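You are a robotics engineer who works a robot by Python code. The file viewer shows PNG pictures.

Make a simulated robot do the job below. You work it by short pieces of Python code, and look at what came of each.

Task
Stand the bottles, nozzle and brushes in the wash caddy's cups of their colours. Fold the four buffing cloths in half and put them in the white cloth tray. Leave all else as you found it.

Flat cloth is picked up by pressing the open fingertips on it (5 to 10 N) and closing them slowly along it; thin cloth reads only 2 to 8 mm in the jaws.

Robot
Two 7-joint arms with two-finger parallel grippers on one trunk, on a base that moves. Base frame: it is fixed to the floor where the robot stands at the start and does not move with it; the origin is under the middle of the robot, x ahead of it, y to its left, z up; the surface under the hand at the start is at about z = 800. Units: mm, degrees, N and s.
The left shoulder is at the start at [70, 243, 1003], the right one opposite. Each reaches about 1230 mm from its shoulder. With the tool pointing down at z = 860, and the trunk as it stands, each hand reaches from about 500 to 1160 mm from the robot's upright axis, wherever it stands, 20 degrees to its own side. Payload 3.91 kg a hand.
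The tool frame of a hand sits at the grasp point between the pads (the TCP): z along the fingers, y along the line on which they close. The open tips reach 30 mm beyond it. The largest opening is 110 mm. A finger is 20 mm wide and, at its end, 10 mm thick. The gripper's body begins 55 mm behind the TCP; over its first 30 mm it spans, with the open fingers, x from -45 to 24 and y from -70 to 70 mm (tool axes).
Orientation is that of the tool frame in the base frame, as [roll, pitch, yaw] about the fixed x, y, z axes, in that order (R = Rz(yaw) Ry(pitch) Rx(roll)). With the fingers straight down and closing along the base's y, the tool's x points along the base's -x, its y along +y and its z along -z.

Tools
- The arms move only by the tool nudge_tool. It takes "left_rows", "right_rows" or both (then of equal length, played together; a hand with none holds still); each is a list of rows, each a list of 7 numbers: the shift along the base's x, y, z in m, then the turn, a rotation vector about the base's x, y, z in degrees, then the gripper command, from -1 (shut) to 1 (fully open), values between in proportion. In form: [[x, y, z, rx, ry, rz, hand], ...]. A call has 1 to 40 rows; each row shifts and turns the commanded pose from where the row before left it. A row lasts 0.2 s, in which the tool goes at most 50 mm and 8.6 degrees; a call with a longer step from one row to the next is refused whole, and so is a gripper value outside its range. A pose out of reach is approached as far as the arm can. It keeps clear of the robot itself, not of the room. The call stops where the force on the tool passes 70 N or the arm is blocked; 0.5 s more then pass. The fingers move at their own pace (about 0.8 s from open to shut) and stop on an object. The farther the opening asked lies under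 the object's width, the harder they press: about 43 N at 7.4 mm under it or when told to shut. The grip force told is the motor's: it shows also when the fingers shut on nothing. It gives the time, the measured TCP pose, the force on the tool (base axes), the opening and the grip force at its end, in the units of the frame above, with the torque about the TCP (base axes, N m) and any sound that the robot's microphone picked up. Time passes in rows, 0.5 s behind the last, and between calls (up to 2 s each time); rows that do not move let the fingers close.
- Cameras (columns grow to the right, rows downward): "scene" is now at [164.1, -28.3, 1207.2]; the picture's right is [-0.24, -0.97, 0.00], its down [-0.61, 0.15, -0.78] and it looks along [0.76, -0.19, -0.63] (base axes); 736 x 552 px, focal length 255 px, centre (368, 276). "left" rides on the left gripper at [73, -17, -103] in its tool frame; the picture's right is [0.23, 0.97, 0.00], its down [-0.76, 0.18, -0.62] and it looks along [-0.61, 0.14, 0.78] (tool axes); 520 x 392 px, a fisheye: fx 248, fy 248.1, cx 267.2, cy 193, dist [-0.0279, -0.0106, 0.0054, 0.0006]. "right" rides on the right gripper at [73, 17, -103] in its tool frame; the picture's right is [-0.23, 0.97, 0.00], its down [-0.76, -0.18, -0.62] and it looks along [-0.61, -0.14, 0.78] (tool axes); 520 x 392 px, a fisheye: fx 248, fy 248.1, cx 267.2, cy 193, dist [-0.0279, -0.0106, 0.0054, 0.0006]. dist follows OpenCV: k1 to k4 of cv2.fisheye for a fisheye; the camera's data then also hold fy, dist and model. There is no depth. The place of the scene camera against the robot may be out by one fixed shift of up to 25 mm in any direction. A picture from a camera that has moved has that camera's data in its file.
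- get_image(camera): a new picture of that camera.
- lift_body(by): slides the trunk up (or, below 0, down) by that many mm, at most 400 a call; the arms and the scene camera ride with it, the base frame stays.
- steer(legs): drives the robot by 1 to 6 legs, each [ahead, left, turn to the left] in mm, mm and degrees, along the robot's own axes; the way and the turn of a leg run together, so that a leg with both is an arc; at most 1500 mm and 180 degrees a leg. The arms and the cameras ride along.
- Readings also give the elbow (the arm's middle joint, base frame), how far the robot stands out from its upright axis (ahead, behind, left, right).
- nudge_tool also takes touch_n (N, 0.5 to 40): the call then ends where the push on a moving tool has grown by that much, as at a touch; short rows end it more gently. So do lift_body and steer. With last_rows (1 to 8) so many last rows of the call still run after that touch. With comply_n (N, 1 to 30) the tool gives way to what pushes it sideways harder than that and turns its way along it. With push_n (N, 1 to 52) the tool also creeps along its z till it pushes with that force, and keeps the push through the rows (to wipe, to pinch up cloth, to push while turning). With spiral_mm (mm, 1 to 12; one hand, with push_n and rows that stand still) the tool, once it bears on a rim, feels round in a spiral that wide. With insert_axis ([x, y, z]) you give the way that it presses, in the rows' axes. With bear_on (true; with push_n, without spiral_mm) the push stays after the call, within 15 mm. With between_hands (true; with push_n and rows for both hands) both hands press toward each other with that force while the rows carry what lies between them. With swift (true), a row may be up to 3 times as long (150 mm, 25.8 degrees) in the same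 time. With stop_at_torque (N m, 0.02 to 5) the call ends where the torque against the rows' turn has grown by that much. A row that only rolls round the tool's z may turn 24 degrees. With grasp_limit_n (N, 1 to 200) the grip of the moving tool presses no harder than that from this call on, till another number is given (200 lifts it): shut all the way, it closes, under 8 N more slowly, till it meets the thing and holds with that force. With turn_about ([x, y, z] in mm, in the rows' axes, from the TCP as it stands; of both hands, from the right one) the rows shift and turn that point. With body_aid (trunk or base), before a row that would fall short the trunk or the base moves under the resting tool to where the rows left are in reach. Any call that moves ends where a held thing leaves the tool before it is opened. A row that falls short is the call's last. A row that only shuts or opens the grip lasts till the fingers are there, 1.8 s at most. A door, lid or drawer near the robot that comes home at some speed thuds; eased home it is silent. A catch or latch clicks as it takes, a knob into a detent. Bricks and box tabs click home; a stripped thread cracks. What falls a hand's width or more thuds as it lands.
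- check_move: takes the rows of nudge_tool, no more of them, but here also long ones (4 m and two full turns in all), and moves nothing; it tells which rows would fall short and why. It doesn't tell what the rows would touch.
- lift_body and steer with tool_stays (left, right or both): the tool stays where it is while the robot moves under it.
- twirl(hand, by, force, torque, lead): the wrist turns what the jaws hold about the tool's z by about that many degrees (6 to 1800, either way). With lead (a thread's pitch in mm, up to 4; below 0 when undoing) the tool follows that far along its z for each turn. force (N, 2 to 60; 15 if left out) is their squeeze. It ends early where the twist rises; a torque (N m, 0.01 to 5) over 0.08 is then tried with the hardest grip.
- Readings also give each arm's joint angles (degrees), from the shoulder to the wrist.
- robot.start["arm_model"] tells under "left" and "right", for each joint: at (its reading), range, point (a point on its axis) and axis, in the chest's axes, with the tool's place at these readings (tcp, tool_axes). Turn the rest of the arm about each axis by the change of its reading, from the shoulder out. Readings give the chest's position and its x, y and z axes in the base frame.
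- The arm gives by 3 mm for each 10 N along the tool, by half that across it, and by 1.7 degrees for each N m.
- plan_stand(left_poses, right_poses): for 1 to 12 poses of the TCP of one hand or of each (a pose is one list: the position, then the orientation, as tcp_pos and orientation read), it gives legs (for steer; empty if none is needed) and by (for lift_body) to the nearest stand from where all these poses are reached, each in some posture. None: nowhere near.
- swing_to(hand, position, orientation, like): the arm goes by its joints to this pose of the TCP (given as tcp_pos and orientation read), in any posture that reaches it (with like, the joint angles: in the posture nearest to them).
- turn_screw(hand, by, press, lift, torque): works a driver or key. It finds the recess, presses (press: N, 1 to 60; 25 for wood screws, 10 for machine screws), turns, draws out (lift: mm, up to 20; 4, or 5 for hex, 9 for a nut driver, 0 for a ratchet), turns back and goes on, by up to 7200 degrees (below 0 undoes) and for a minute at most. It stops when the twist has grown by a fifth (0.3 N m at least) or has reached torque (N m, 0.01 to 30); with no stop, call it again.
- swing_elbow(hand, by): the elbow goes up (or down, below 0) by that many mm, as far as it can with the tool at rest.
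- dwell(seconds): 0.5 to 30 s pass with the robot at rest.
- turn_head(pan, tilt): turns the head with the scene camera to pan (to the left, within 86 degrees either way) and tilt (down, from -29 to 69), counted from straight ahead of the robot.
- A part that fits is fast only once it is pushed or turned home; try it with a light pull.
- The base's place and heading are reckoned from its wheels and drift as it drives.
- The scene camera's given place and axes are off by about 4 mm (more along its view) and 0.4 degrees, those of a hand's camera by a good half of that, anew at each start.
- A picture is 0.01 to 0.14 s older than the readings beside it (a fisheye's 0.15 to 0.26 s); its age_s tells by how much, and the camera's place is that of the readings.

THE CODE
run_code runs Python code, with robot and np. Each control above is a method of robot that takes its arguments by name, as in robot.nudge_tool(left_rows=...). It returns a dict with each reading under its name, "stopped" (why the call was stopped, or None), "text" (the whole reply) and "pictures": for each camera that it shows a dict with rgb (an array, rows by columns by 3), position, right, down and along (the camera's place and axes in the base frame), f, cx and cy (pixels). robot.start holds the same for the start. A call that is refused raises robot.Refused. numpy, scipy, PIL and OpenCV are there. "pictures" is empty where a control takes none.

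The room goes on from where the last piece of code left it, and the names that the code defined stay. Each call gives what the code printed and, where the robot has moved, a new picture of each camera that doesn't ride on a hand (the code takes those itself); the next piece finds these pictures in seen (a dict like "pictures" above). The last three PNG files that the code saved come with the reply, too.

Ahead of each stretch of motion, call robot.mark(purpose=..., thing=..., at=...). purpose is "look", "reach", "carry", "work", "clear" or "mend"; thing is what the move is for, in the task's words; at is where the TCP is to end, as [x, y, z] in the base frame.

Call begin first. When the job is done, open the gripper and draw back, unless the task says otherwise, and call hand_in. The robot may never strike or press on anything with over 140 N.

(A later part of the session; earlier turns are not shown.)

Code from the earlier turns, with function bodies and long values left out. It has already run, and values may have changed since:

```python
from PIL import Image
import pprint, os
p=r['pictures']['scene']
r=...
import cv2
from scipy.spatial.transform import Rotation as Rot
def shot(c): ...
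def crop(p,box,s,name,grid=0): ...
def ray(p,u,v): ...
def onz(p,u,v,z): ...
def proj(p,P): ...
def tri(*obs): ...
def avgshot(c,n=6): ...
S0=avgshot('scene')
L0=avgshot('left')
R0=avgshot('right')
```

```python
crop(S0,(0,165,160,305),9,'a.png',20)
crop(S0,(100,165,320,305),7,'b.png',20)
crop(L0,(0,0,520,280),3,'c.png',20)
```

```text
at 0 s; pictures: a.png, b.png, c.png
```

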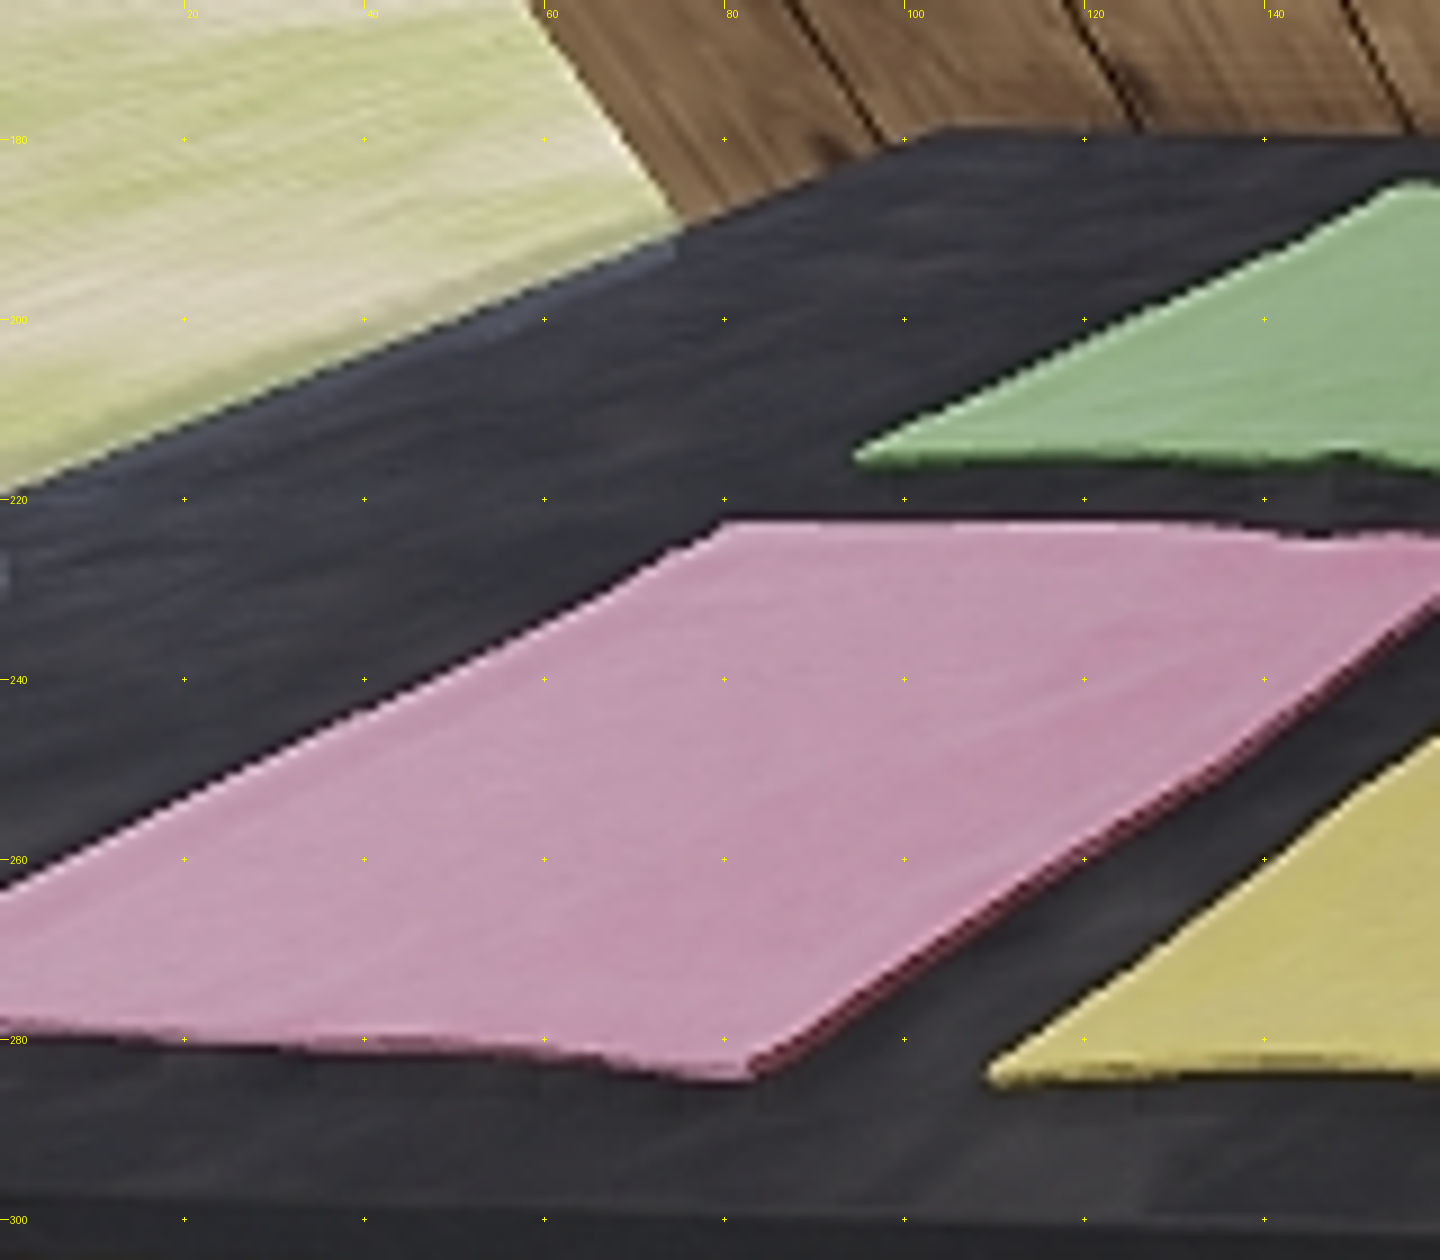

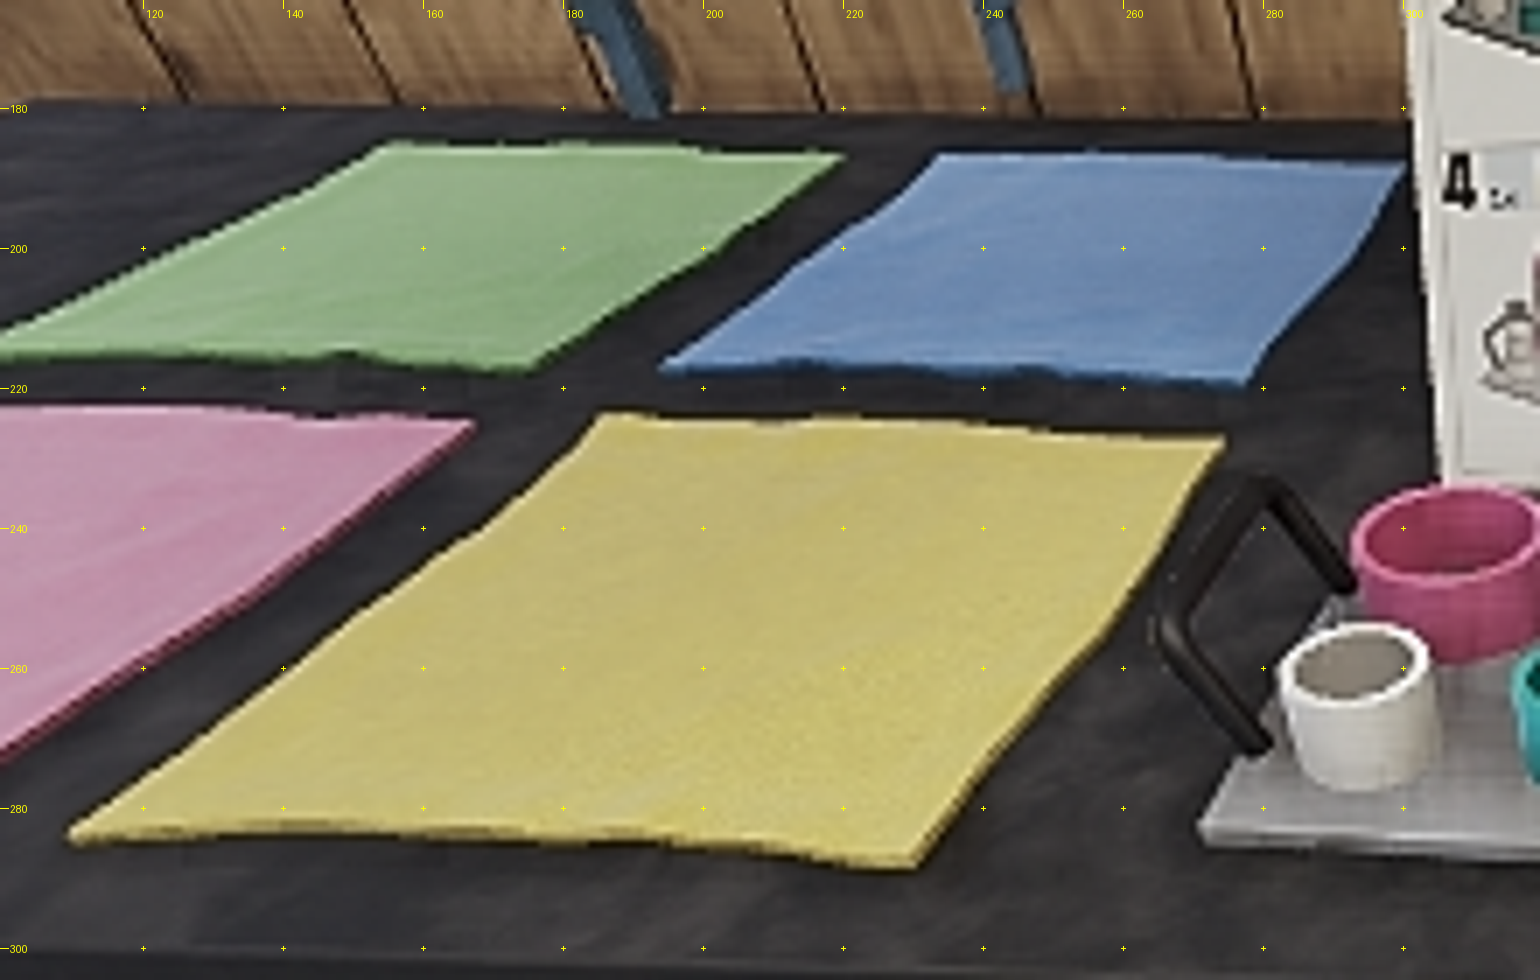

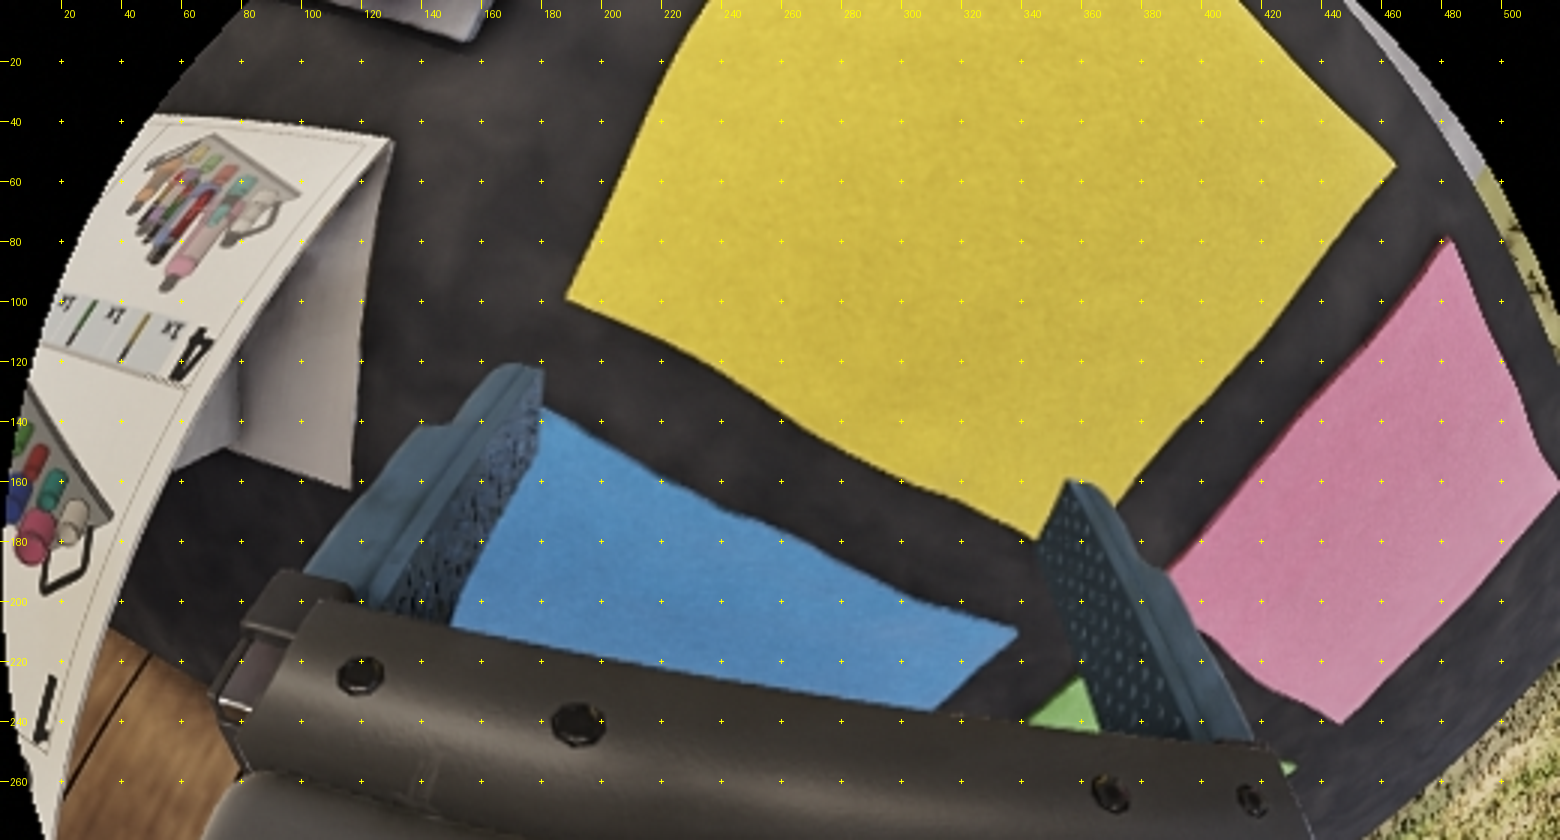

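```python
from scipy.optimize import least_squares
obs={
'yFR':dict(S=(274.6,227.1),L=(188.2,98.8)),
'yNL':dict(S=(108.9,283.5),L=(464.8,54.5)),
'pNR':dict(S=(82.8,283.9),L=(482.8,78.2)),
'pFL':dict(S=(79.7,222.5),L=(446.5,240.5)),
'bNL':dict(S=(193.6,217.4),L=(339.2,210.2)),
'gNR':dict(S=(175.2,217.8),L=(360.2,225.5)),
'gNL':dict(S=(94.3,215.3),L=(431.8,255.2)),
'cpink':dict(S=(306.9,240.5),R=(508,146.8)),
'cblue':dict(S=(341.8,242.1),R=(486.4,137.3)),
'cpurple':dict(S=(375.1,243.6),R=(458.4,126.4)),
'corange':dict(S=(407.1,245.1),R=(422.5,115)),
'cteal':dict(S=(325.1,260.5),R=(508,98.9)),
'cred':dict(S=(355.8,262.2),R=(488.1,85.9)),
'cgreen':dict(S=(384.4,263.6),R=(464.1,72)),
'cyellow':dict(S=(411.1,264.9),R=(435.4,58)),
'cadNR':dict(S=(430.6,290.2),R=(400.5,14.9)),
'purple':dict(S=(484.7,223.5),R=(376.5,42.5)),
'orange':dict(S=(499.1,209.5),R=(271.3,146.2)),
'white':dict(S=(495.1,203.5),R=(248.2,197.5)),
'boardFL':dict(S=(526.7,274.9),R=(217.5,37.5)),
'blue':dict(S=(596.9,189.1),R=(63.5,202.5)),
'ybrush':dict(S=(593.9,231.9),R=(117.5,7.5)),
'cardR':dict(S=(443.3,229.3),R=(312.2,188.7)),
'cardL':dict(S=(305.6,234.2),R=(486.3,178.5),L=(130.2,46.2)),
}
known=[((602.3,-403.2,998.5),(493.7,188.1)),((602.3,-523.2,998.5),(543.1,183.1)),((888.3,235.5,971.8),(192.1,180.8)),((888.3,115.5,971.8),(243.8,177.4))]
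def adj(p,d):
    # d: shift (camera axes) and rotation vector (camera axes, deg)
    q=dict(p);A=np.stack([p['right'],p['down'],p['along']],1)
    u,_,vt=np.linalg.svd(A);A=u@vt
    q['position']=p['position']+A@d[:3]
    B=A@Rot.from_rotvec(np.radians(d[3:6])).as_matrix()
    q['right'],q['down'],q['along']=B[:,0],B[:,1],B[:,2];return q
C0={'S':S0,'L':L0,'R':R0}
names=list(obs)
X0=np.array([tri(*[(C0[c],*uv) for c,uv in obs[n].items()])[0] for n in names])
def res(x):
    C={'S':adj(S0,x[:6]),'L':adj(L0,x[6:12]),'R':adj(R0,x[12:18])}
    X=x[18:].reshape(-1,3);r=[]
    for n,P in zip(names,X):
        for c,uv in obs[n].items(): r+=list((proj(C[c],P)[0]-uv)/0.5)
    for P,uv in known: r+=list((proj(C['S'],P)[0]-uv)/0.8)
    r+=list(x[:3]/12)+list(x[3:6]/0.4)+list(x[6:9]/2)+list(x[9:12]/.25)+list(x[12:15]/2)+list(x[15:18]/.25)
    return np.array(r)
sol=least_squares(res,np.r_[np.zeros(18),X0.ravel()],loss='soft_l1')
print(np.round(sol.x[:18],2).tolist()); print('rms',np.sqrt(np.mean(sol.fun**2)))
for n,P in zip(names,sol.x[18:].reshape(-1,3)): print(n,P)
DS,DL,DR=sol.x[:6],sol.x[6:12],sol.x[12:18]
S=adj(S0,DS);print(S['position'])
for P,uv in known: print(proj(S,P)[0]-uv)
```

```text
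[-1.92, 19.56, 13.4, -0.0, 0.24, -0.01, -1.46, 0.18, -0.65, -0.05, -0.08, -0.15, 1.48, 0.03, 6.03, 0.15, 0.04, 0.25]
rms 0.5026475515906109
yFR [921.5  78.1 807.1]
yNL [732.4 431.1 808.1]
pNR [745.  487.3 808.8]
pFL [1089.1  666.1  811.7]
bNL [1056.4  337.9  807.1]
gNR [1094.1  405.5  795.5]
gNL [1143.8  654.9  811.4]
cpink [747.9 -15.5 846.9]
cblue [ 719.5 -100.5  846.4]
cpurple [ 692.8 -180.7  845.7]
corange [ 667.9 -256.6  845.3]
cteal [647.1 -50.  847.3]
cred [ 625.  -116.4  846.8]
cgreen [ 604.6 -177.7  846.6]
cyellow [ 585.9 -234.4  846.2]
cadNR [ 529.8 -263.2  811.3]
purple [ 553.6 -366.4  947.8]
orange [ 633.4 -463.9  932.1]
white [ 697.1 -504.3  916.7]
boardFL [ 527.1 -504.7  810.9]
blue [ 615.9 -709.3  965.6]
ybrush [ 471.6 -544.8  949.1]
cardR [ 792.1 -428.   802.9]
cardL [855.5 -12.5 807.1]
[ 162.8  -26.  1183.6]
[-0.2  0. ]
[-0.5  0.3]
[ 0.3 -0. ]
[ 0.4 -0.3]
at 0 s; pictures: none, as the robot has not moved
```

```python
from PIL import ImageDraw
TH=np.radians(-18.4)
U=np.array([np.cos(TH),np.sin(TH),0]);V=np.array([-np.sin(TH),np.cos(TH),0]);Z=np.array([0,0,1.])
def T(u,v,z): return U*u+V*v+Z*z
def iT(P): P=np.array(P,float); return np.array([P@U,P@V,P[2]])
def ortho(p,z,ur,vr,s,name=None,grid=50,pts=None):
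    us=np.arange(ur[1],ur[0],-1/s);vs=np.arange(vr[1],vr[0],-1/s)
    uu,vv=np.meshgrid(us,vs,indexing='ij')
    P=uu[...,None]*U+vv[...,None]*V+Z*z
    uv=proj(p,P.reshape(-1,3)).reshape(len(us),len(vs),2).astype(np.float32)
    back=((P-p['position'])@p['along'])<=0
    uv[back]=-100
    im=cv2.remap(p['rgb'],uv[...,0],uv[...,1],cv2.INTER_CUBIC)
    I=Image.fromarray(im);d=ImageDraw.Draw(I)
    if grid:
        for u in range(int(np.ceil(ur[0]/grid))*grid,int(ur[1]),grid):
            Y=(ur[1]-u)*s; d.text((2,Y-5),str(u),fill=(255,255,0))
            for v in range(int(np.ceil(vr[0]/grid))*grid,int(vr[1]),grid):
                X=(vr[1]-v)*s; d.line([(X-3,Y),(X+3,Y)],fill=(255,60,60));d.line([(X,Y-3),(X,Y+3)],fill=(255,60,60))
        for v in range(int(np.ceil(vr[0]/grid))*grid,int(vr[1]),grid):
            d.text(((vr[1]-v)*s-8,2),str(v),fill=(255,255,0))
    if pts is not None:
        for u,v in pts:
            X=(vr[1]-v)*s;Y=(ur[1]-u)*s; d.ellipse([X-3,Y-3,X+3,Y+3],outline=(0,255,255))
    if name: I.save(name)
    return im
ortho(S,803,(450,1350),(-750,1250),0.8,'a.png',100)
for n,P in zip(names,sol.x[18:].reshape(-1,3)): print(n,iT(P))
crop(S0,(430,160,570,230),10,'b.png',10)
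```

```text
yFR [849.8 365.  807.1]
yNL [558.9 640.2 808.1]
pNR [553.1 697.6 808.8]
pFL [823.2 975.8 811.7]
bNL [895.7 654.1 807.1]
gNR [910.1 730.1 795.5]
gNL [878.6 982.5 811.4]
cpink [714.5 221.4 846.9]
cblue [714.5 131.7 846.4]
cpurple [714.4  47.2 845.7]
corange [714.8 -32.6 845.3]
cteal [629.8 156.8 847.3]
cred [629.8  86.8 846.8]
cgreen [629.7  22.2 846.6]
cyellow [629.9 -37.5 846.2]
cadNR [585.8 -82.5 811.3]
purple [ 641.  -173.   947.8]
orange [ 747.5 -240.3  932.1]
white [ 820.7 -258.5  916.7]
boardFL [ 659.5 -312.5  810.9]
blue [ 808.3 -478.6  965.6]
ybrush [ 619.4 -368.1  949.1]
cardR [ 886.7 -156.1  802.9]
cardL [815.7 258.2 807.1]
at 0 s; pictures: a.png, b.png
```

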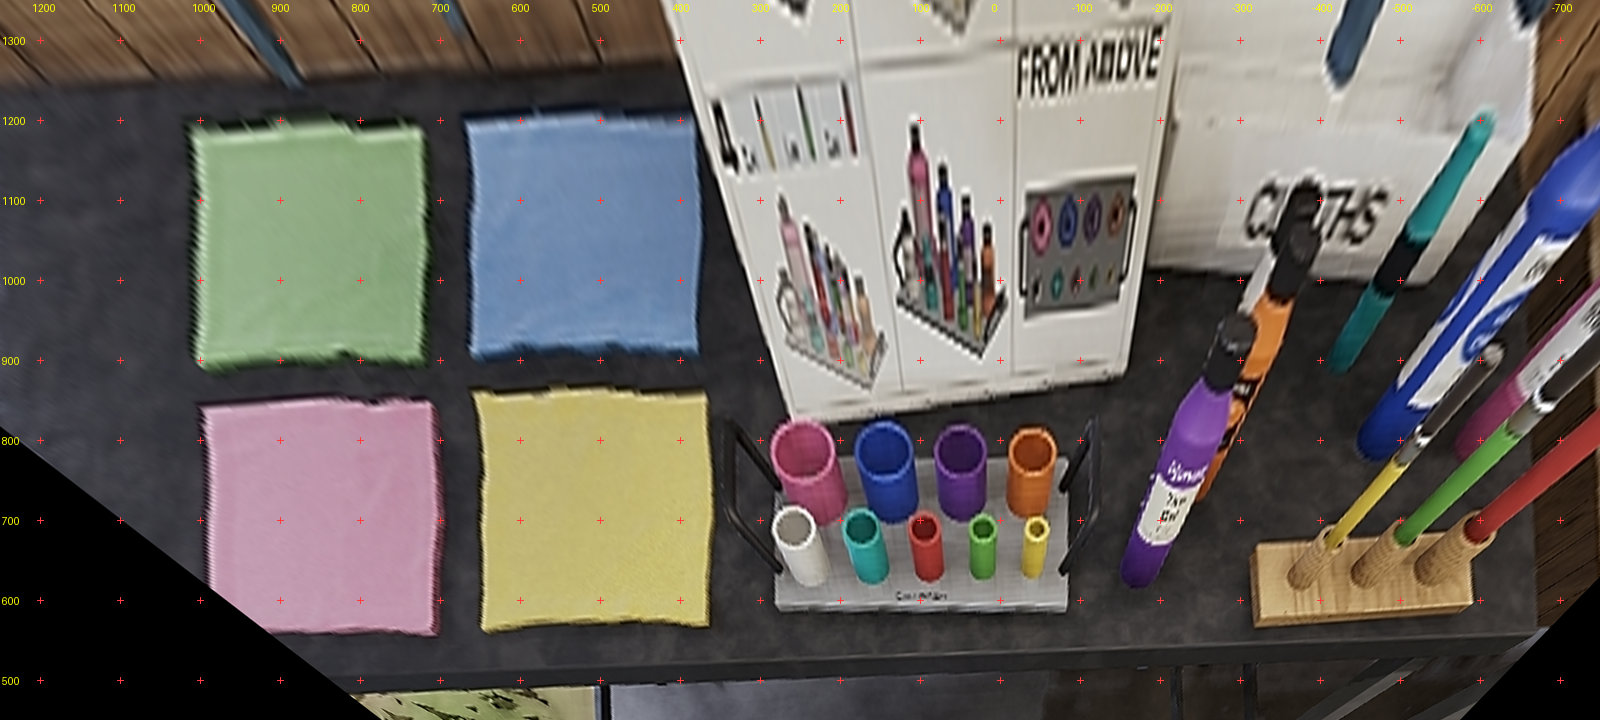

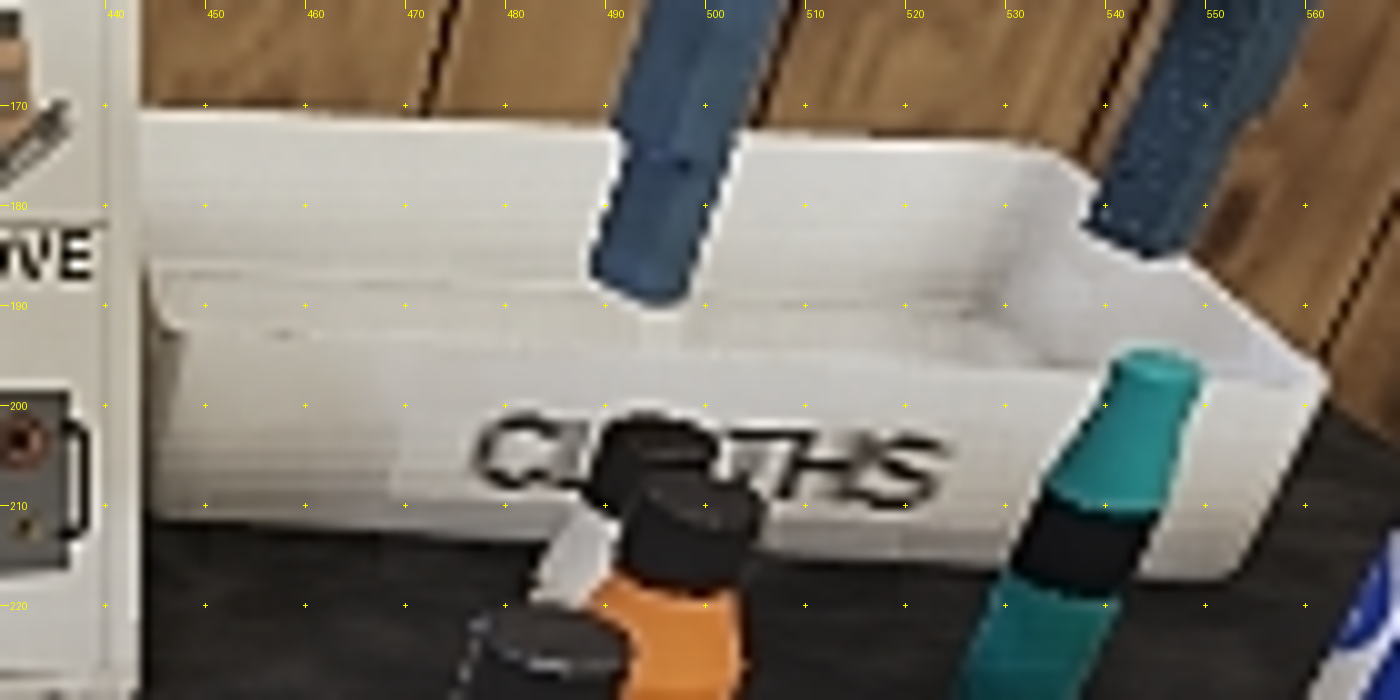

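```python
from scipy.ndimage import map_coordinates, gaussian_filter
R=adj(R0,DR);L=adj(L0,DL)
def circ(c,r,n=72,a0=0,a1=360):
    a=np.radians(np.linspace(a0,a1,n,endpoint=(a1-a0<360)))
    return np.array(c,float)+r*np.stack([np.cos(a),np.sin(a),0*a],1)
def overlay(p,curves,box,s,name,grid=0):
    im=crop(p,box,s,name,grid);d=ImageDraw.Draw(im)
    for cv in curves:
        uv=proj(p,cv);xy=[((u-box[0]+.5)*s,(v-box[1]+.5)*s) for u,v in uv]
        for x,y in xy: d.ellipse([x-1,y-1,x+1,y+1],fill=(0,255,255))
    im.save(name);return im
def samp(p,uv):
    if '_f' not in p: p['_f']=[p['rgb'][...,k].astype(np.float32) for k in range(3)]
    return np.stack([map_coordinates(f,[uv[...,1],uv[...,0]],order=3 if False else 1,mode='nearest') for f in p['_f']],-1)
def edge_find(p,uv,nrm,w=2.0):
    t=np.arange(-w-0.5,w+0.51,0.125)
    q=uv[:,None,:]+nrm[:,None,:]*t[None,:,None]
    c=samp(p,q); g=np.linalg.norm(c[:,8:]-c[:,:-8],axis=-1); tt=t[4:-4]
    gw=g*np.exp(-(tt/w)**2*0.5)
    i=gw.argmax(1);off=[];st=[]
    for k,j in enumerate(i):
        m=(np.abs(tt-tt[j])<=0.75);ww=np.maximum(g[k]-0.6*g[k,j],0)*m
        off.append((tt*ww).sum()/max(ww.sum(),1e-6));st.append(g[k,j])
    return np.array(off),np.array(st)
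def circ_edges(p,c,r,w=1.5,n=48):
    uv=proj(p,circ(c,r,n));tg=np.roll(uv,-1,0)-np.roll(uv,1,0);tg/=np.linalg.norm(tg,axis=1)[:,None]
    nr=np.stack([tg[:,1],-tg[:,0]],1);o,s=edge_find(p,uv,nr,w)
    return uv+nr*o[:,None],s
PT=dict(zip(names,sol.x[18:].reshape(-1,3)))
cupn=['pink','blue','purple','orange','teal','red','green','yellow']
# inner/outer half-widths read in the right picture (pixels at the ends of the long axis)
rims={'orange':((492,1045),(520,808),(487,1065),(522,784)),'yellow':((612,521),(603,415),(614,549),(601,388)),'green':((833,637),(843,523),(831,664),(845,497)),'red':((1020,756),(1039,626),(1016,779),(1043,603)),'teal':((1176,866),(1203,725),(1172,887),(1207,704))}
for n,pts in rims.items():
    P=[onz(R,x/8+359.5,y/8-.5,846.5) for x,y in pts]
    print(n,'inner',np.linalg.norm(P[0]-P[1]).round(1),'outer',np.linalg.norm(P[2]-P[3]).round(1),(P[0]+P[1])/2)
def width(p,a,b,c):
    # diameter of an upright cylinder with axis at c from two silhouette pixels
    out=[]
    for u,v in (a,b):
        o,d=ray(p,u,v);n=np.array([-d[1],d[0]]);n/=np.linalg.norm(n);out.append((np.array(c[:2])-o[:2])@n)
    return np.round(out,1),round(abs(out[0]-out[1]),1)
f=lambda x,y:(x/6+219.5,y/6-.5)
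print('orange',width(R,f(183,740),f(428,740),PT['orange']), width(R,f(211,870),f(409,870),PT['orange']))
print('white',width(R,f(92,1030),f(280,1030),PT['white']))
print('purple',width(R,f(760,87),f(760,366),PT['purple']),width(R,f(920,148),f(925,367),PT['purple']))
g=lambda x,y:(x/5+434.5,y/5+159.5)
print('S purple',width(S,g(137,500),g(260,520),PT['purple']))
print('S blue',width(S,g(633,340),g(770,360),PT['blue']))
for n,(x,y) in dict(purple=(168,634),blue=(660,467),pink=(870,474),nozzle=(486,363)).items(): print(n,'near base pt',iT(onz(S,*g(x,y),802)))
```

```text
orange inner 45.0 outer 53.4 [ 668.5 -256.5  846.5]
yellow inner 18.5 outer 28.2 [ 585.9 -234.4  846.5]
green inner 22.0 outer 32.3 [ 604.6 -177.1  846.5]
red inner 27.9 outer 37.9 [ 625.2 -115.6  846.5]
teal inner 33.8 outer 44.0 [647.4 -48.3 846.5]
orange (array([ 21.7, -21.5]), np.float64(43.2)) (array([ 14.8, -14.5]), np.float64(29.3))
white (array([ 19.8, -19.8]), np.float64(39.6))
purple (array([-24.6,  24.7]), np.float64(49.3)) (array([-14.6,  14.9]), np.float64(29.5))
S purple (array([-22.7,  28.3]), np.float64(51.0))
S blue (array([-28.9,  29.5]), np.float64(58.5))
purple near base pt [ 617.6 -170.8  802. ]
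blue near base pt [ 778.2 -469.2  802. ]
pink near base pt [ 779.8 -578.7  802. ]
nozzle near base pt [ 889.8 -424.2  802. ]
at 0 s; pictures: none, as the robot has not moved
```

```python
cups={'pink':[*PT['cpink'][:2],32,36.5],'blue':[*PT['cblue'][:2],30,34.5],'purple':[*PT['cpurple'][:2],26,30.5],'orange':[*PT['corange'][:2],23.3,28],
'teal':[*PT['cteal'][:2],17.3,22],'red':[*PT['cred'][:2],14.2,19],'green':[*PT['cgreen'][:2],11.3,16],'yellow':[*PT['cyellow'][:2],9.3,14],
'white':[*onz(S,306/7+249.5,311/7+214.5,846.5)[:2],21.5,26]}
ZR=846.5
def fit_rim(views,c,z=ZR,it=4,fixr=False):
    c=np.array(c,float)
    for k in range(it):
        P=[];W=[];K=[]
        for p in views:
            for j in (0,1):
                uv,s=circ_edges(p,[c[0],c[1],z],c[2+j],w=1.2)
                dist=np.linalg.norm(p['position']-[c[0],c[1],z])
                for (u,v),ss in zip(uv,s):
                    if ss>12 and 0<u<p['rgb'].shape[1]-1 and 0<v<p['rgb'].shape[0]-1:
                        P.append(onz(p,u,v,z)[:2]);W.append(min(ss,50)/50*300/dist);K.append(j)
        P=np.array(P);W=np.array(W);K=np.array(K)
        if fixr:
            s_=least_squares(lambda x:W*(np.linalg.norm(P-x[:2],axis=1)-c[2:][K]),c[:2],loss='soft_l1',f_scale=.3);c[:2]=s_.x
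        else:
            s_=least_squares(lambda x:W*(np.linalg.norm(P-x[:2],axis=1)-x[2:][K]),c,loss='soft_l1',f_scale=.3);c=s_.x
    return c,np.sqrt(np.mean(s_.fun**2))
for n in cups:
    a=fit_rim([S],cups[n]); 
    b=fit_rim([R],cups[n]) if n!='white' else a
    print(n,np.round(a[0],1),np.round(b[0],1),round(b[1],2))
    cups[n]=b[0]
cv_=[circ([c[0],c[1],ZR],r,36) for c in cups.values() for r in c[2:]]
overlay(R,cv_,(380,30,520,180),8,'a.png');overlay(S,cv_,(260,220,445,300),8,'b.png')
```

```text
pink [749.6 -15.   30.7  35.2] [751.  -10.9  32.4  34.9] 0.79
blue [ 723.8 -100.9   30.2   30.4] [720.7 -98.8  27.6  33.3] 0.39
purple [ 693.1 -180.7   24.5   29.3] [ 693.7 -180.1   24.8   29.9] 0.22
orange [ 670.2 -257.3   24.5   24.5] [ 668.4 -256.4   21.8   26.7] 0.14
teal [648.1 -50.5  16.7  19.3] [647.4 -48.1  16.6  22. ] 0.74
red [ 625.2 -115.6   13.7   18.2] [ 625.6 -115.1   13.7   18.6] 0.48
green [ 604.1 -177.4   11.2   11.3] [ 605.  -176.8   11.3   16.2] 0.23
yellow [ 585.1 -234.     8.4   13.7] [ 586.  -234.2    8.9   13.7] 0.18
white [674.2  21.4  22.2  22.1] [674.2  21.4  22.2  22.1] 0.52
at 0 s; pictures: a.png, b.png
```

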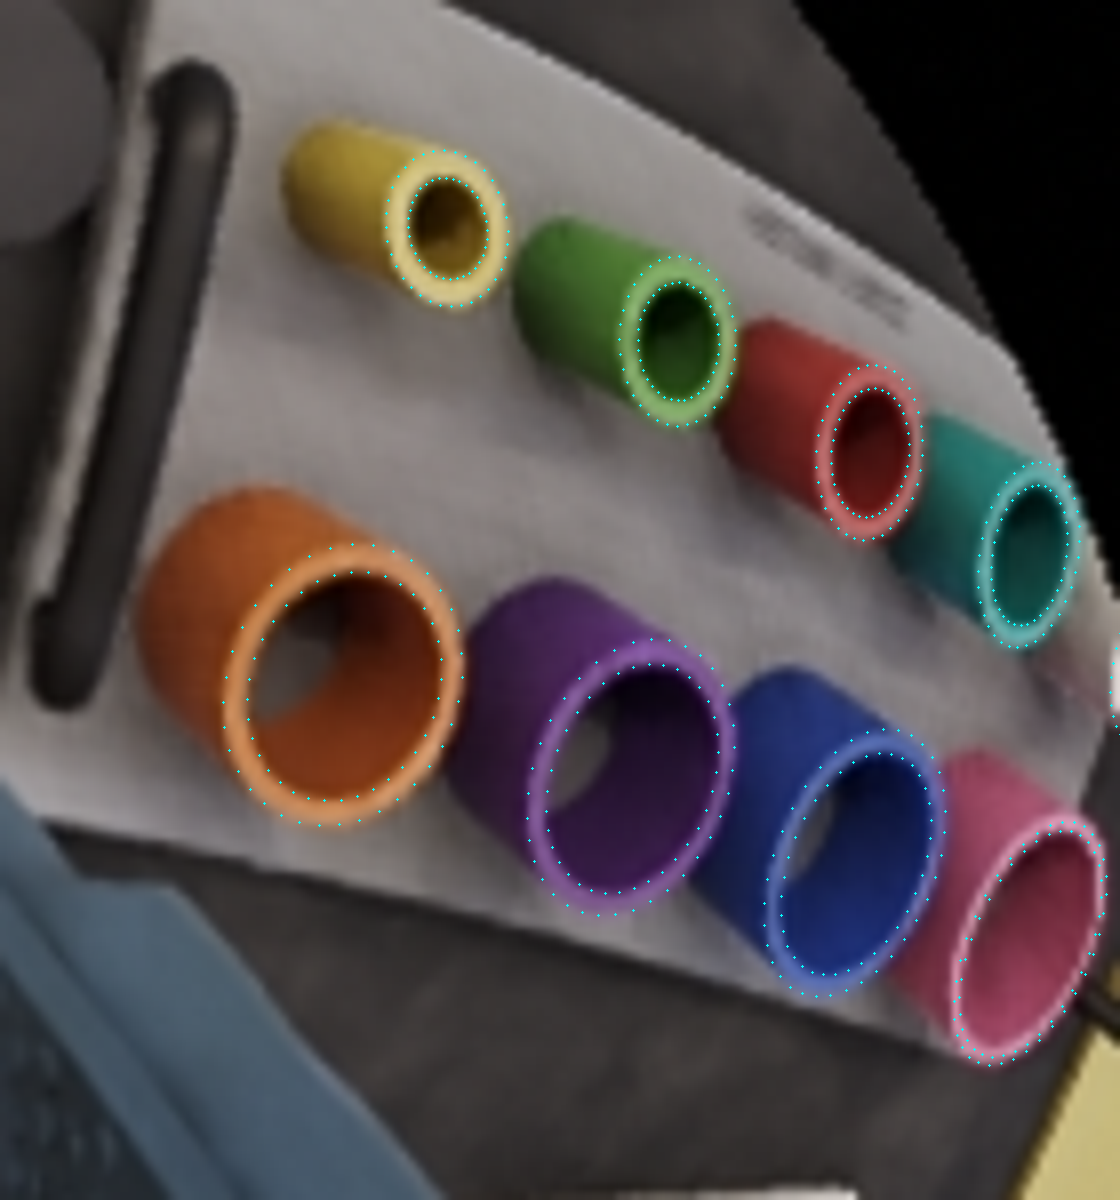

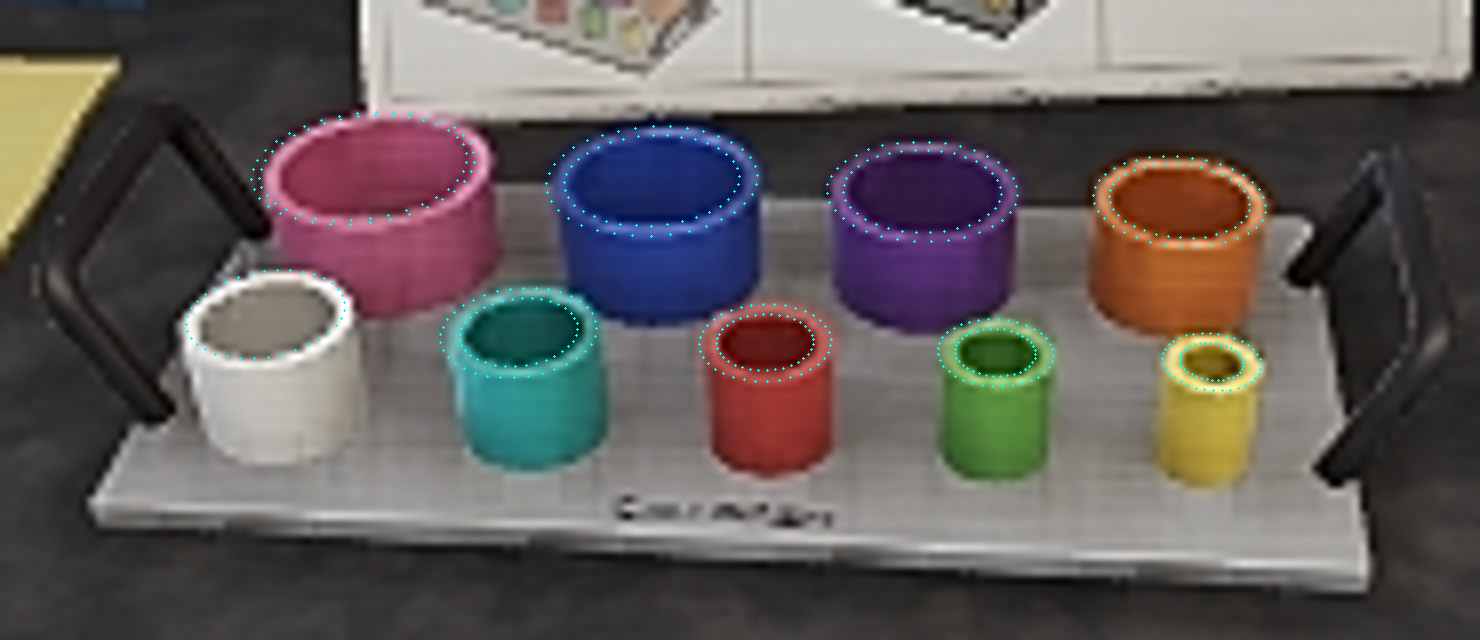

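```python
def Rm(o): return Rot.from_euler('xyz',o,degrees=True).as_matrix()
st=robot.start
def tool2base(st,h,P): return np.array(st[h+'_tcp_pos'])+np.atleast_2d(P)@Rm(st[h+'_orientation']).T
def seg(a,b,n=12): return np.linspace(a,b,n)
def fingers(st,h):
    w=st[h+'_width']/2;out=[]
    for s in (-1,1):
        for a,b in (((10,s*w,30),(-10,s*w,30)),((10,s*w,30),(10,s*w,-30)),((-10,s*w,30),(-10,s*w,-30)),((10,s*w,30),(10,s*(w+10),30))):
            out.append(tool2base(st,h,seg(a,b)))
    return out
a=overlay(R0,fingers(st,'right'),(110,140,210,250),7,'a.png');b=overlay(R0,fingers(st,'right'),(340,105,440,215),7,'b.png')
c=overlay(R,fingers(st,'right'),(110,140,210,250),7,'a.png');d=overlay(R,fingers(st,'right'),(340,105,440,215),7,'b.png')
im=Image.new('RGB',(1400,1540));[im.paste(x,pos) for x,pos in ((a,(0,0)),(b,(700,0)),(c,(0,770)),(d,(700,770)))];im.save('c.png');os.remove('a.png');os.remove('b.png')
```

```text
at 0 s; pictures: c.png
```

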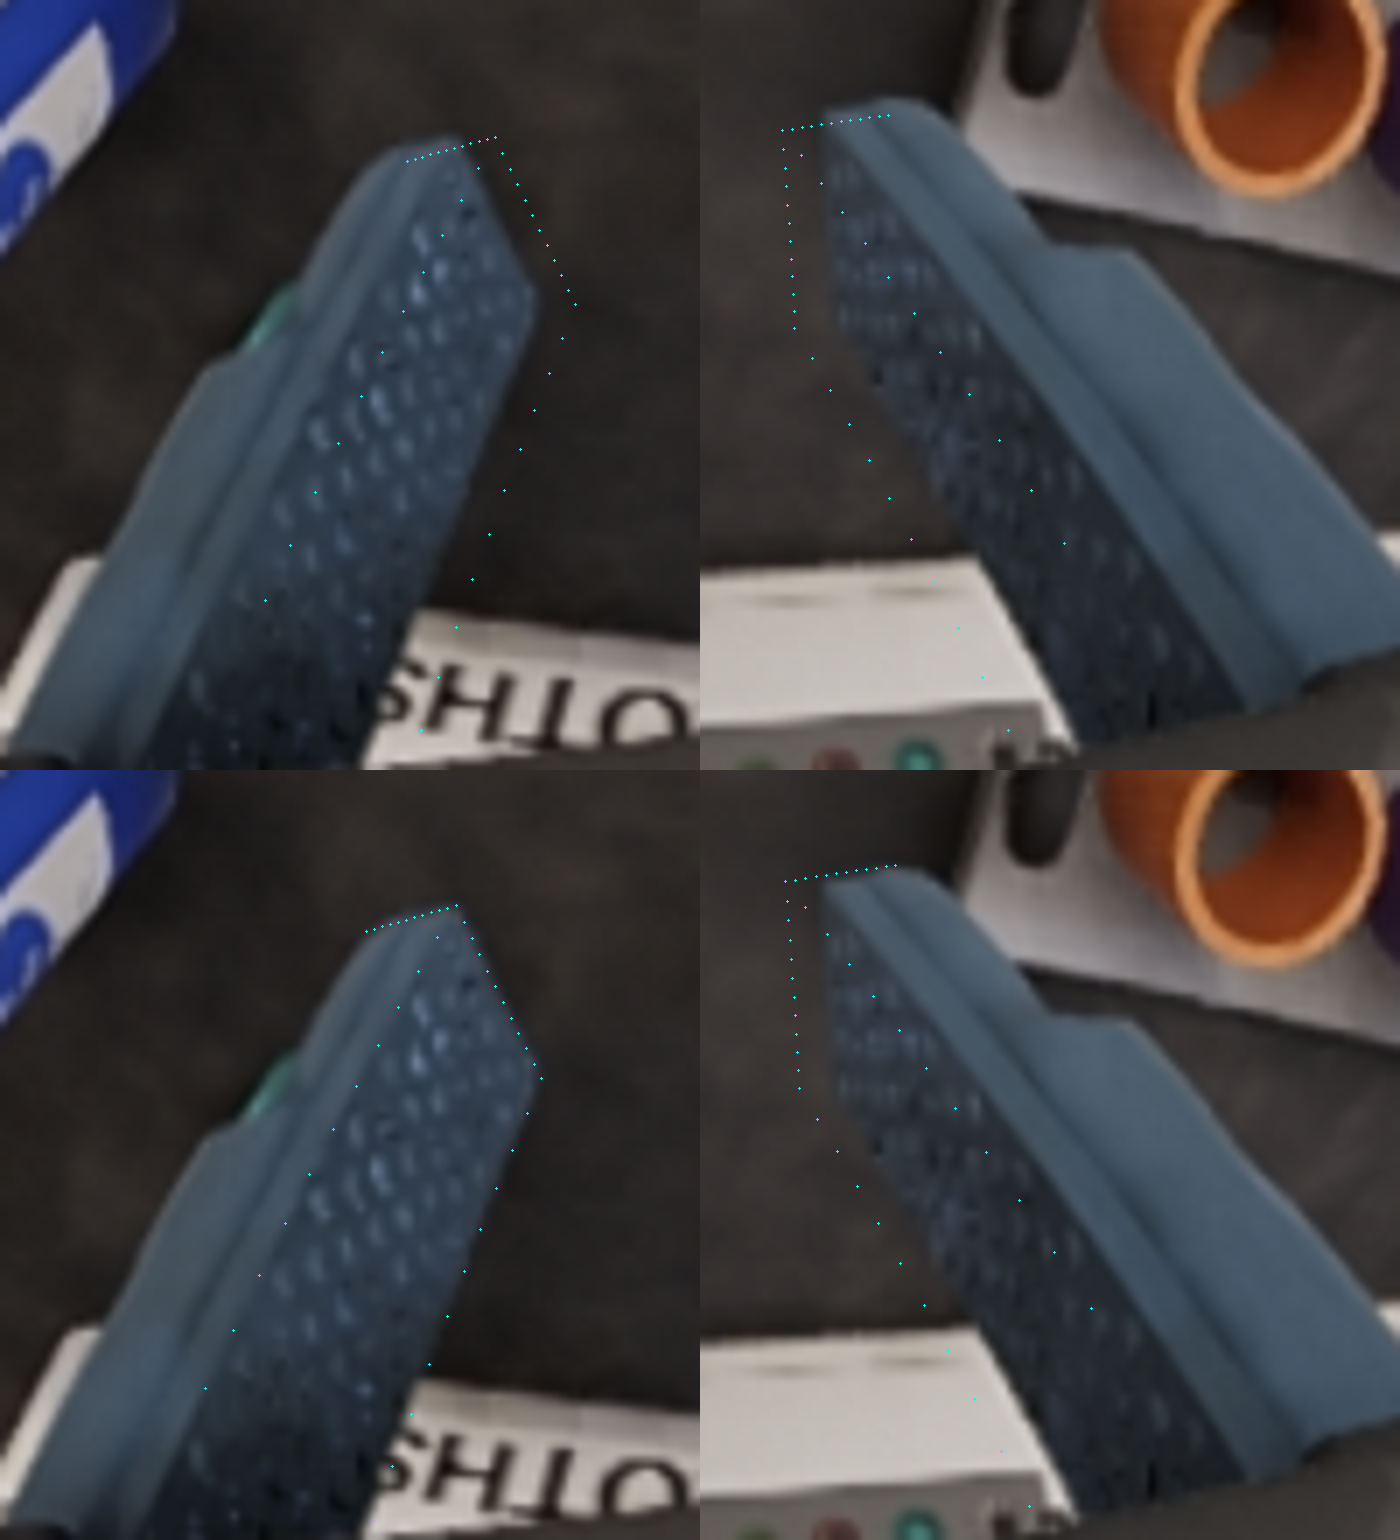

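```python
from scipy.interpolate import CubicSpline, PchipInterpolator
RD=Rm([180,0,180])
def Ry(yaw,tilt=None):
    M=Rot.from_euler('z',yaw,degrees=True).as_matrix()@RD
    if tilt is not None: M=Rot.from_rotvec(np.radians(tilt)).as_matrix()@M
    return M
def gcmd(w): return float(np.clip(w/55-1,-1,1))
GW={'left':110.,'right':110.}
def pose(h): return np.array(st[h+'_tcp_pos'],float),Rm(st[h+'_orientation'])
def smooth_path(P,rad):
    # polyline with rounded corners, densely sampled
    P=[np.array(p,float) for p in P];out=[P[0]]
    for i in range(1,len(P)-1):
        a,b,c=P[i-1],P[i],P[i+1];la=np.linalg.norm(b-a);lc=np.linalg.norm(c-b)
        r=rad[i-1] if np.ndim(rad) else rad
        ra=min(r,la*(1 if i==1 else .5));rc=min(r,lc*(1 if i==len(P)-2 else .5))
        p0=b+(a-b)/max(la,1e-9)*ra;p2=b+(c-b)/max(lc,1e-9)*rc
        for t in np.linspace(0,1,16): out.append((1-t)**2*p0+2*t*(1-t)*b+t*t*p2)
    out.append(P[-1]);return np.array(out)
def prof(n,acc=3):
    w=np.minimum(np.minimum(np.arange(1,n+1),np.arange(n,0,-1))/(acc+.0),1.0);return np.r_[0,np.cumsum(w)/w.sum()]
def plan(h,pts,Rend=None,w=None,step=40,rstep=7.5,rad=50,n=None,rspan=(0,1),wspan=(0,1),acc=3,start=None):
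    p0,R0_=pose(h) if start is None else start
    D=smooth_path([p0]+list(pts),rad);s=np.r_[0,np.cumsum(np.linalg.norm(np.diff(D,axis=0),axis=1))];Ln=max(s[-1],1e-6)
    rv=np.zeros(3) if Rend is None else Rot.from_matrix(Rend@R0_.T).as_rotvec(degrees=True)
    w0=GW[h];w1=w0 if w is None else w
    for m in ([n] if n else range(1,200)):
        f=prof(m,acc);Q=np.stack([np.interp(f*Ln,s,D[:,k]) for k in range(3)],1)
        fr=np.clip((f-rspan[0])/(rspan[1]-rspan[0]),0,1)
        if np.linalg.norm(np.diff(Q,axis=0),axis=1).max()<=step and np.diff(fr).max()*np.linalg.norm(rv)<=rstep: break
    fw=np.clip((f-wspan[0])/max(wspan[1]-wspan[0],1e-6),0,1)
    return [[*((Q[i+1]-Q[i])/1000).tolist(),*(rv*(fr[i+1]-fr[i])).tolist(),gcmd(w0+(w1-w0)*fw[i+1])] for i in range(m)]
def show(r,hs=('right',)):
    for h in hs: print(h,'t',r['t'],'pos',r[h+'_tcp_pos'],'ori',r[h+'_orientation'],'F',r[h+'_force'],'Tq',r[h+'_wrist_torque'],'w',r[h+'_width'],r[h+'_grasp_force'],'elb',r[h+'_elbow'])
    if r['stopped']: print('STOPPED',r['stopped'])
    for ln in r['text'].split('\n'):
        if ln.split(':')[0] not in r and ln.strip(): print('  |',ln)
def run(left=None,right=None,**kw):
    global st
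    a={}
    if left is not None: a['left_rows']=left
    if right is not None: a['right_rows']=right
    r=robot.nudge_tool(**a,**kw);st=r
    for h,rows in (('left',left),('right',right)):
        if rows is not None: GW[h]=(rows[-1][6]+1)*55
    show(r,[h for h,x in (('left',left),('right',right)) if x is not None]);return r
def hold(h,n=1,w=None): return [[0,0,0,0,0,0,gcmd(GW[h] if w is None else w)]]*n
YAW=-18.4
tgt=np.array([634,-464,975.])
rows=plan('right',[tgt],Ry(YAW),w=70,step=25)
print(len(rows));print(robot.check_move(right_rows=rows)['text'])
robot.mark(purpose='reach',thing='orange bottle',at=[634,-464,888])
r=run(right=rows)
R1=avgshot('right',3);st1=st
crop(R1,(0,0,520,392),2.5,'a.png',20)
```

```text
4
every row is in reach
right t 1.9 pos [632.4, -463.0, 977.3] ori [180.0, -0.1, 161.7] F [0.5, -0.3, 0.0] Tq [0.03, 0.06, 0.01] w 69.9 0.3 elb [190.0, -683.0, 1295.0]
at 2 s; pictures: scene, a.png
```

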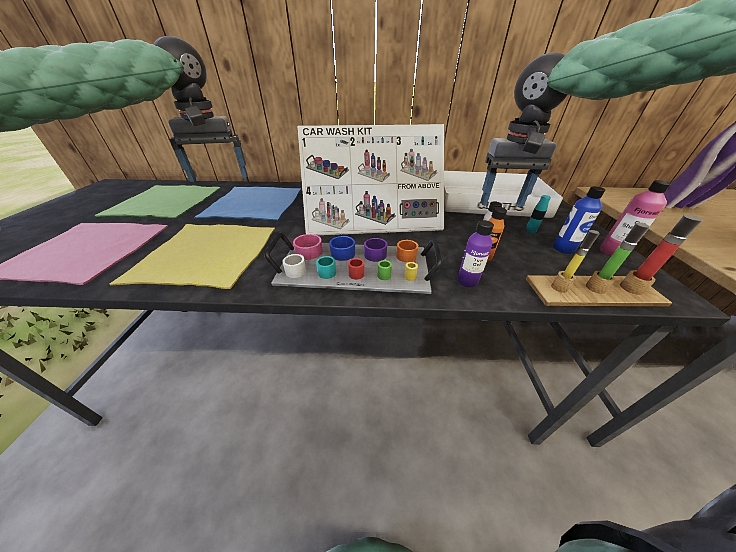

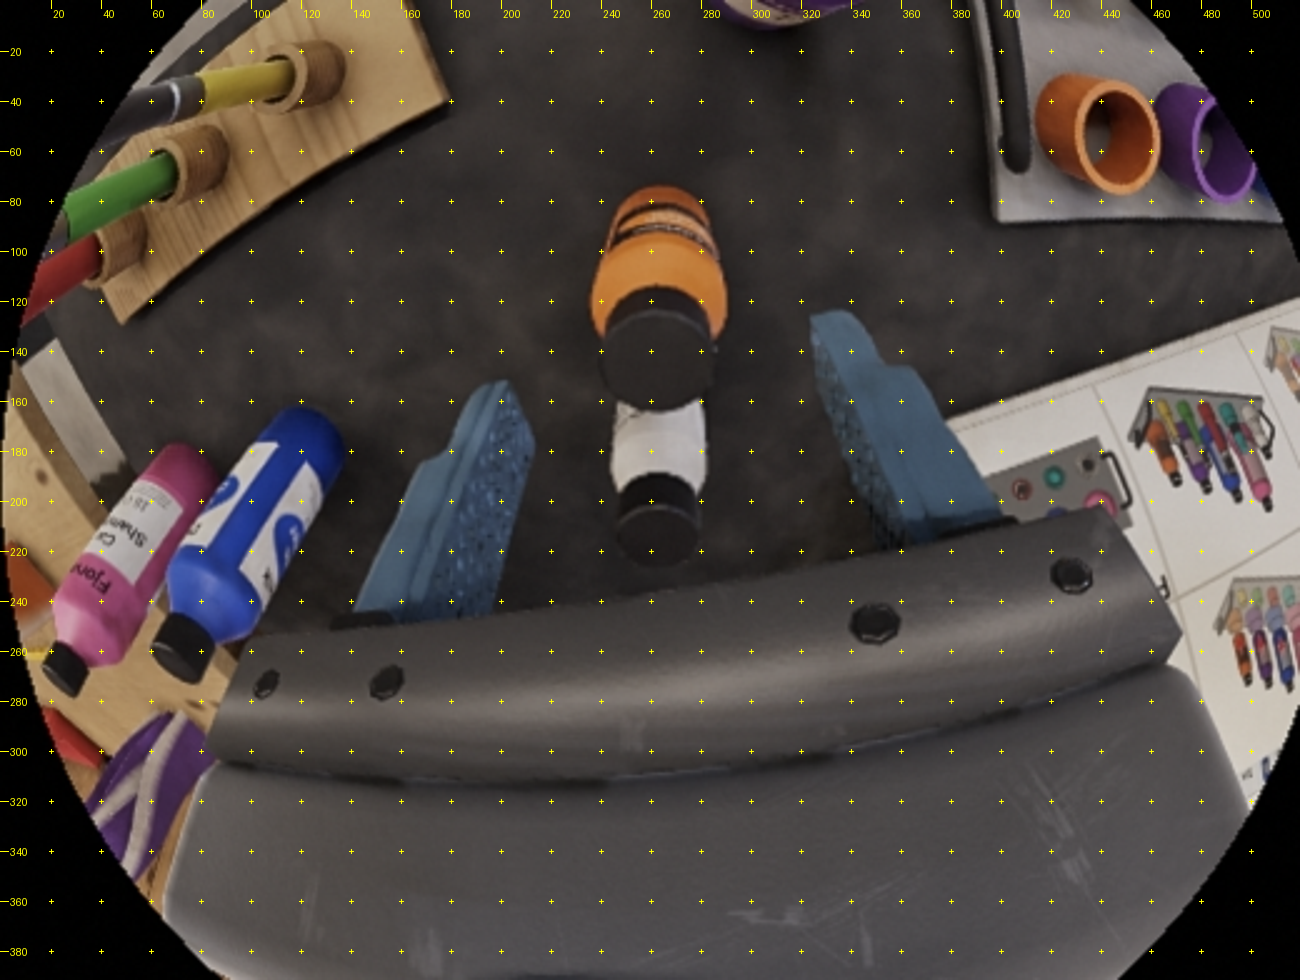

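```python
r=robot.get_image(camera='right');print(r['text']);R1=avgshot('right',4)
crop(R1,(170,60,360,240),7,'a.png',10)
crop(R1,(370,10,520,130),8,'b.png',10)
crop(R1,(0,0,200,290),5,'c.png',20)
```

```text
taken
at 2 s; pictures: a.png, b.png, c.png
```

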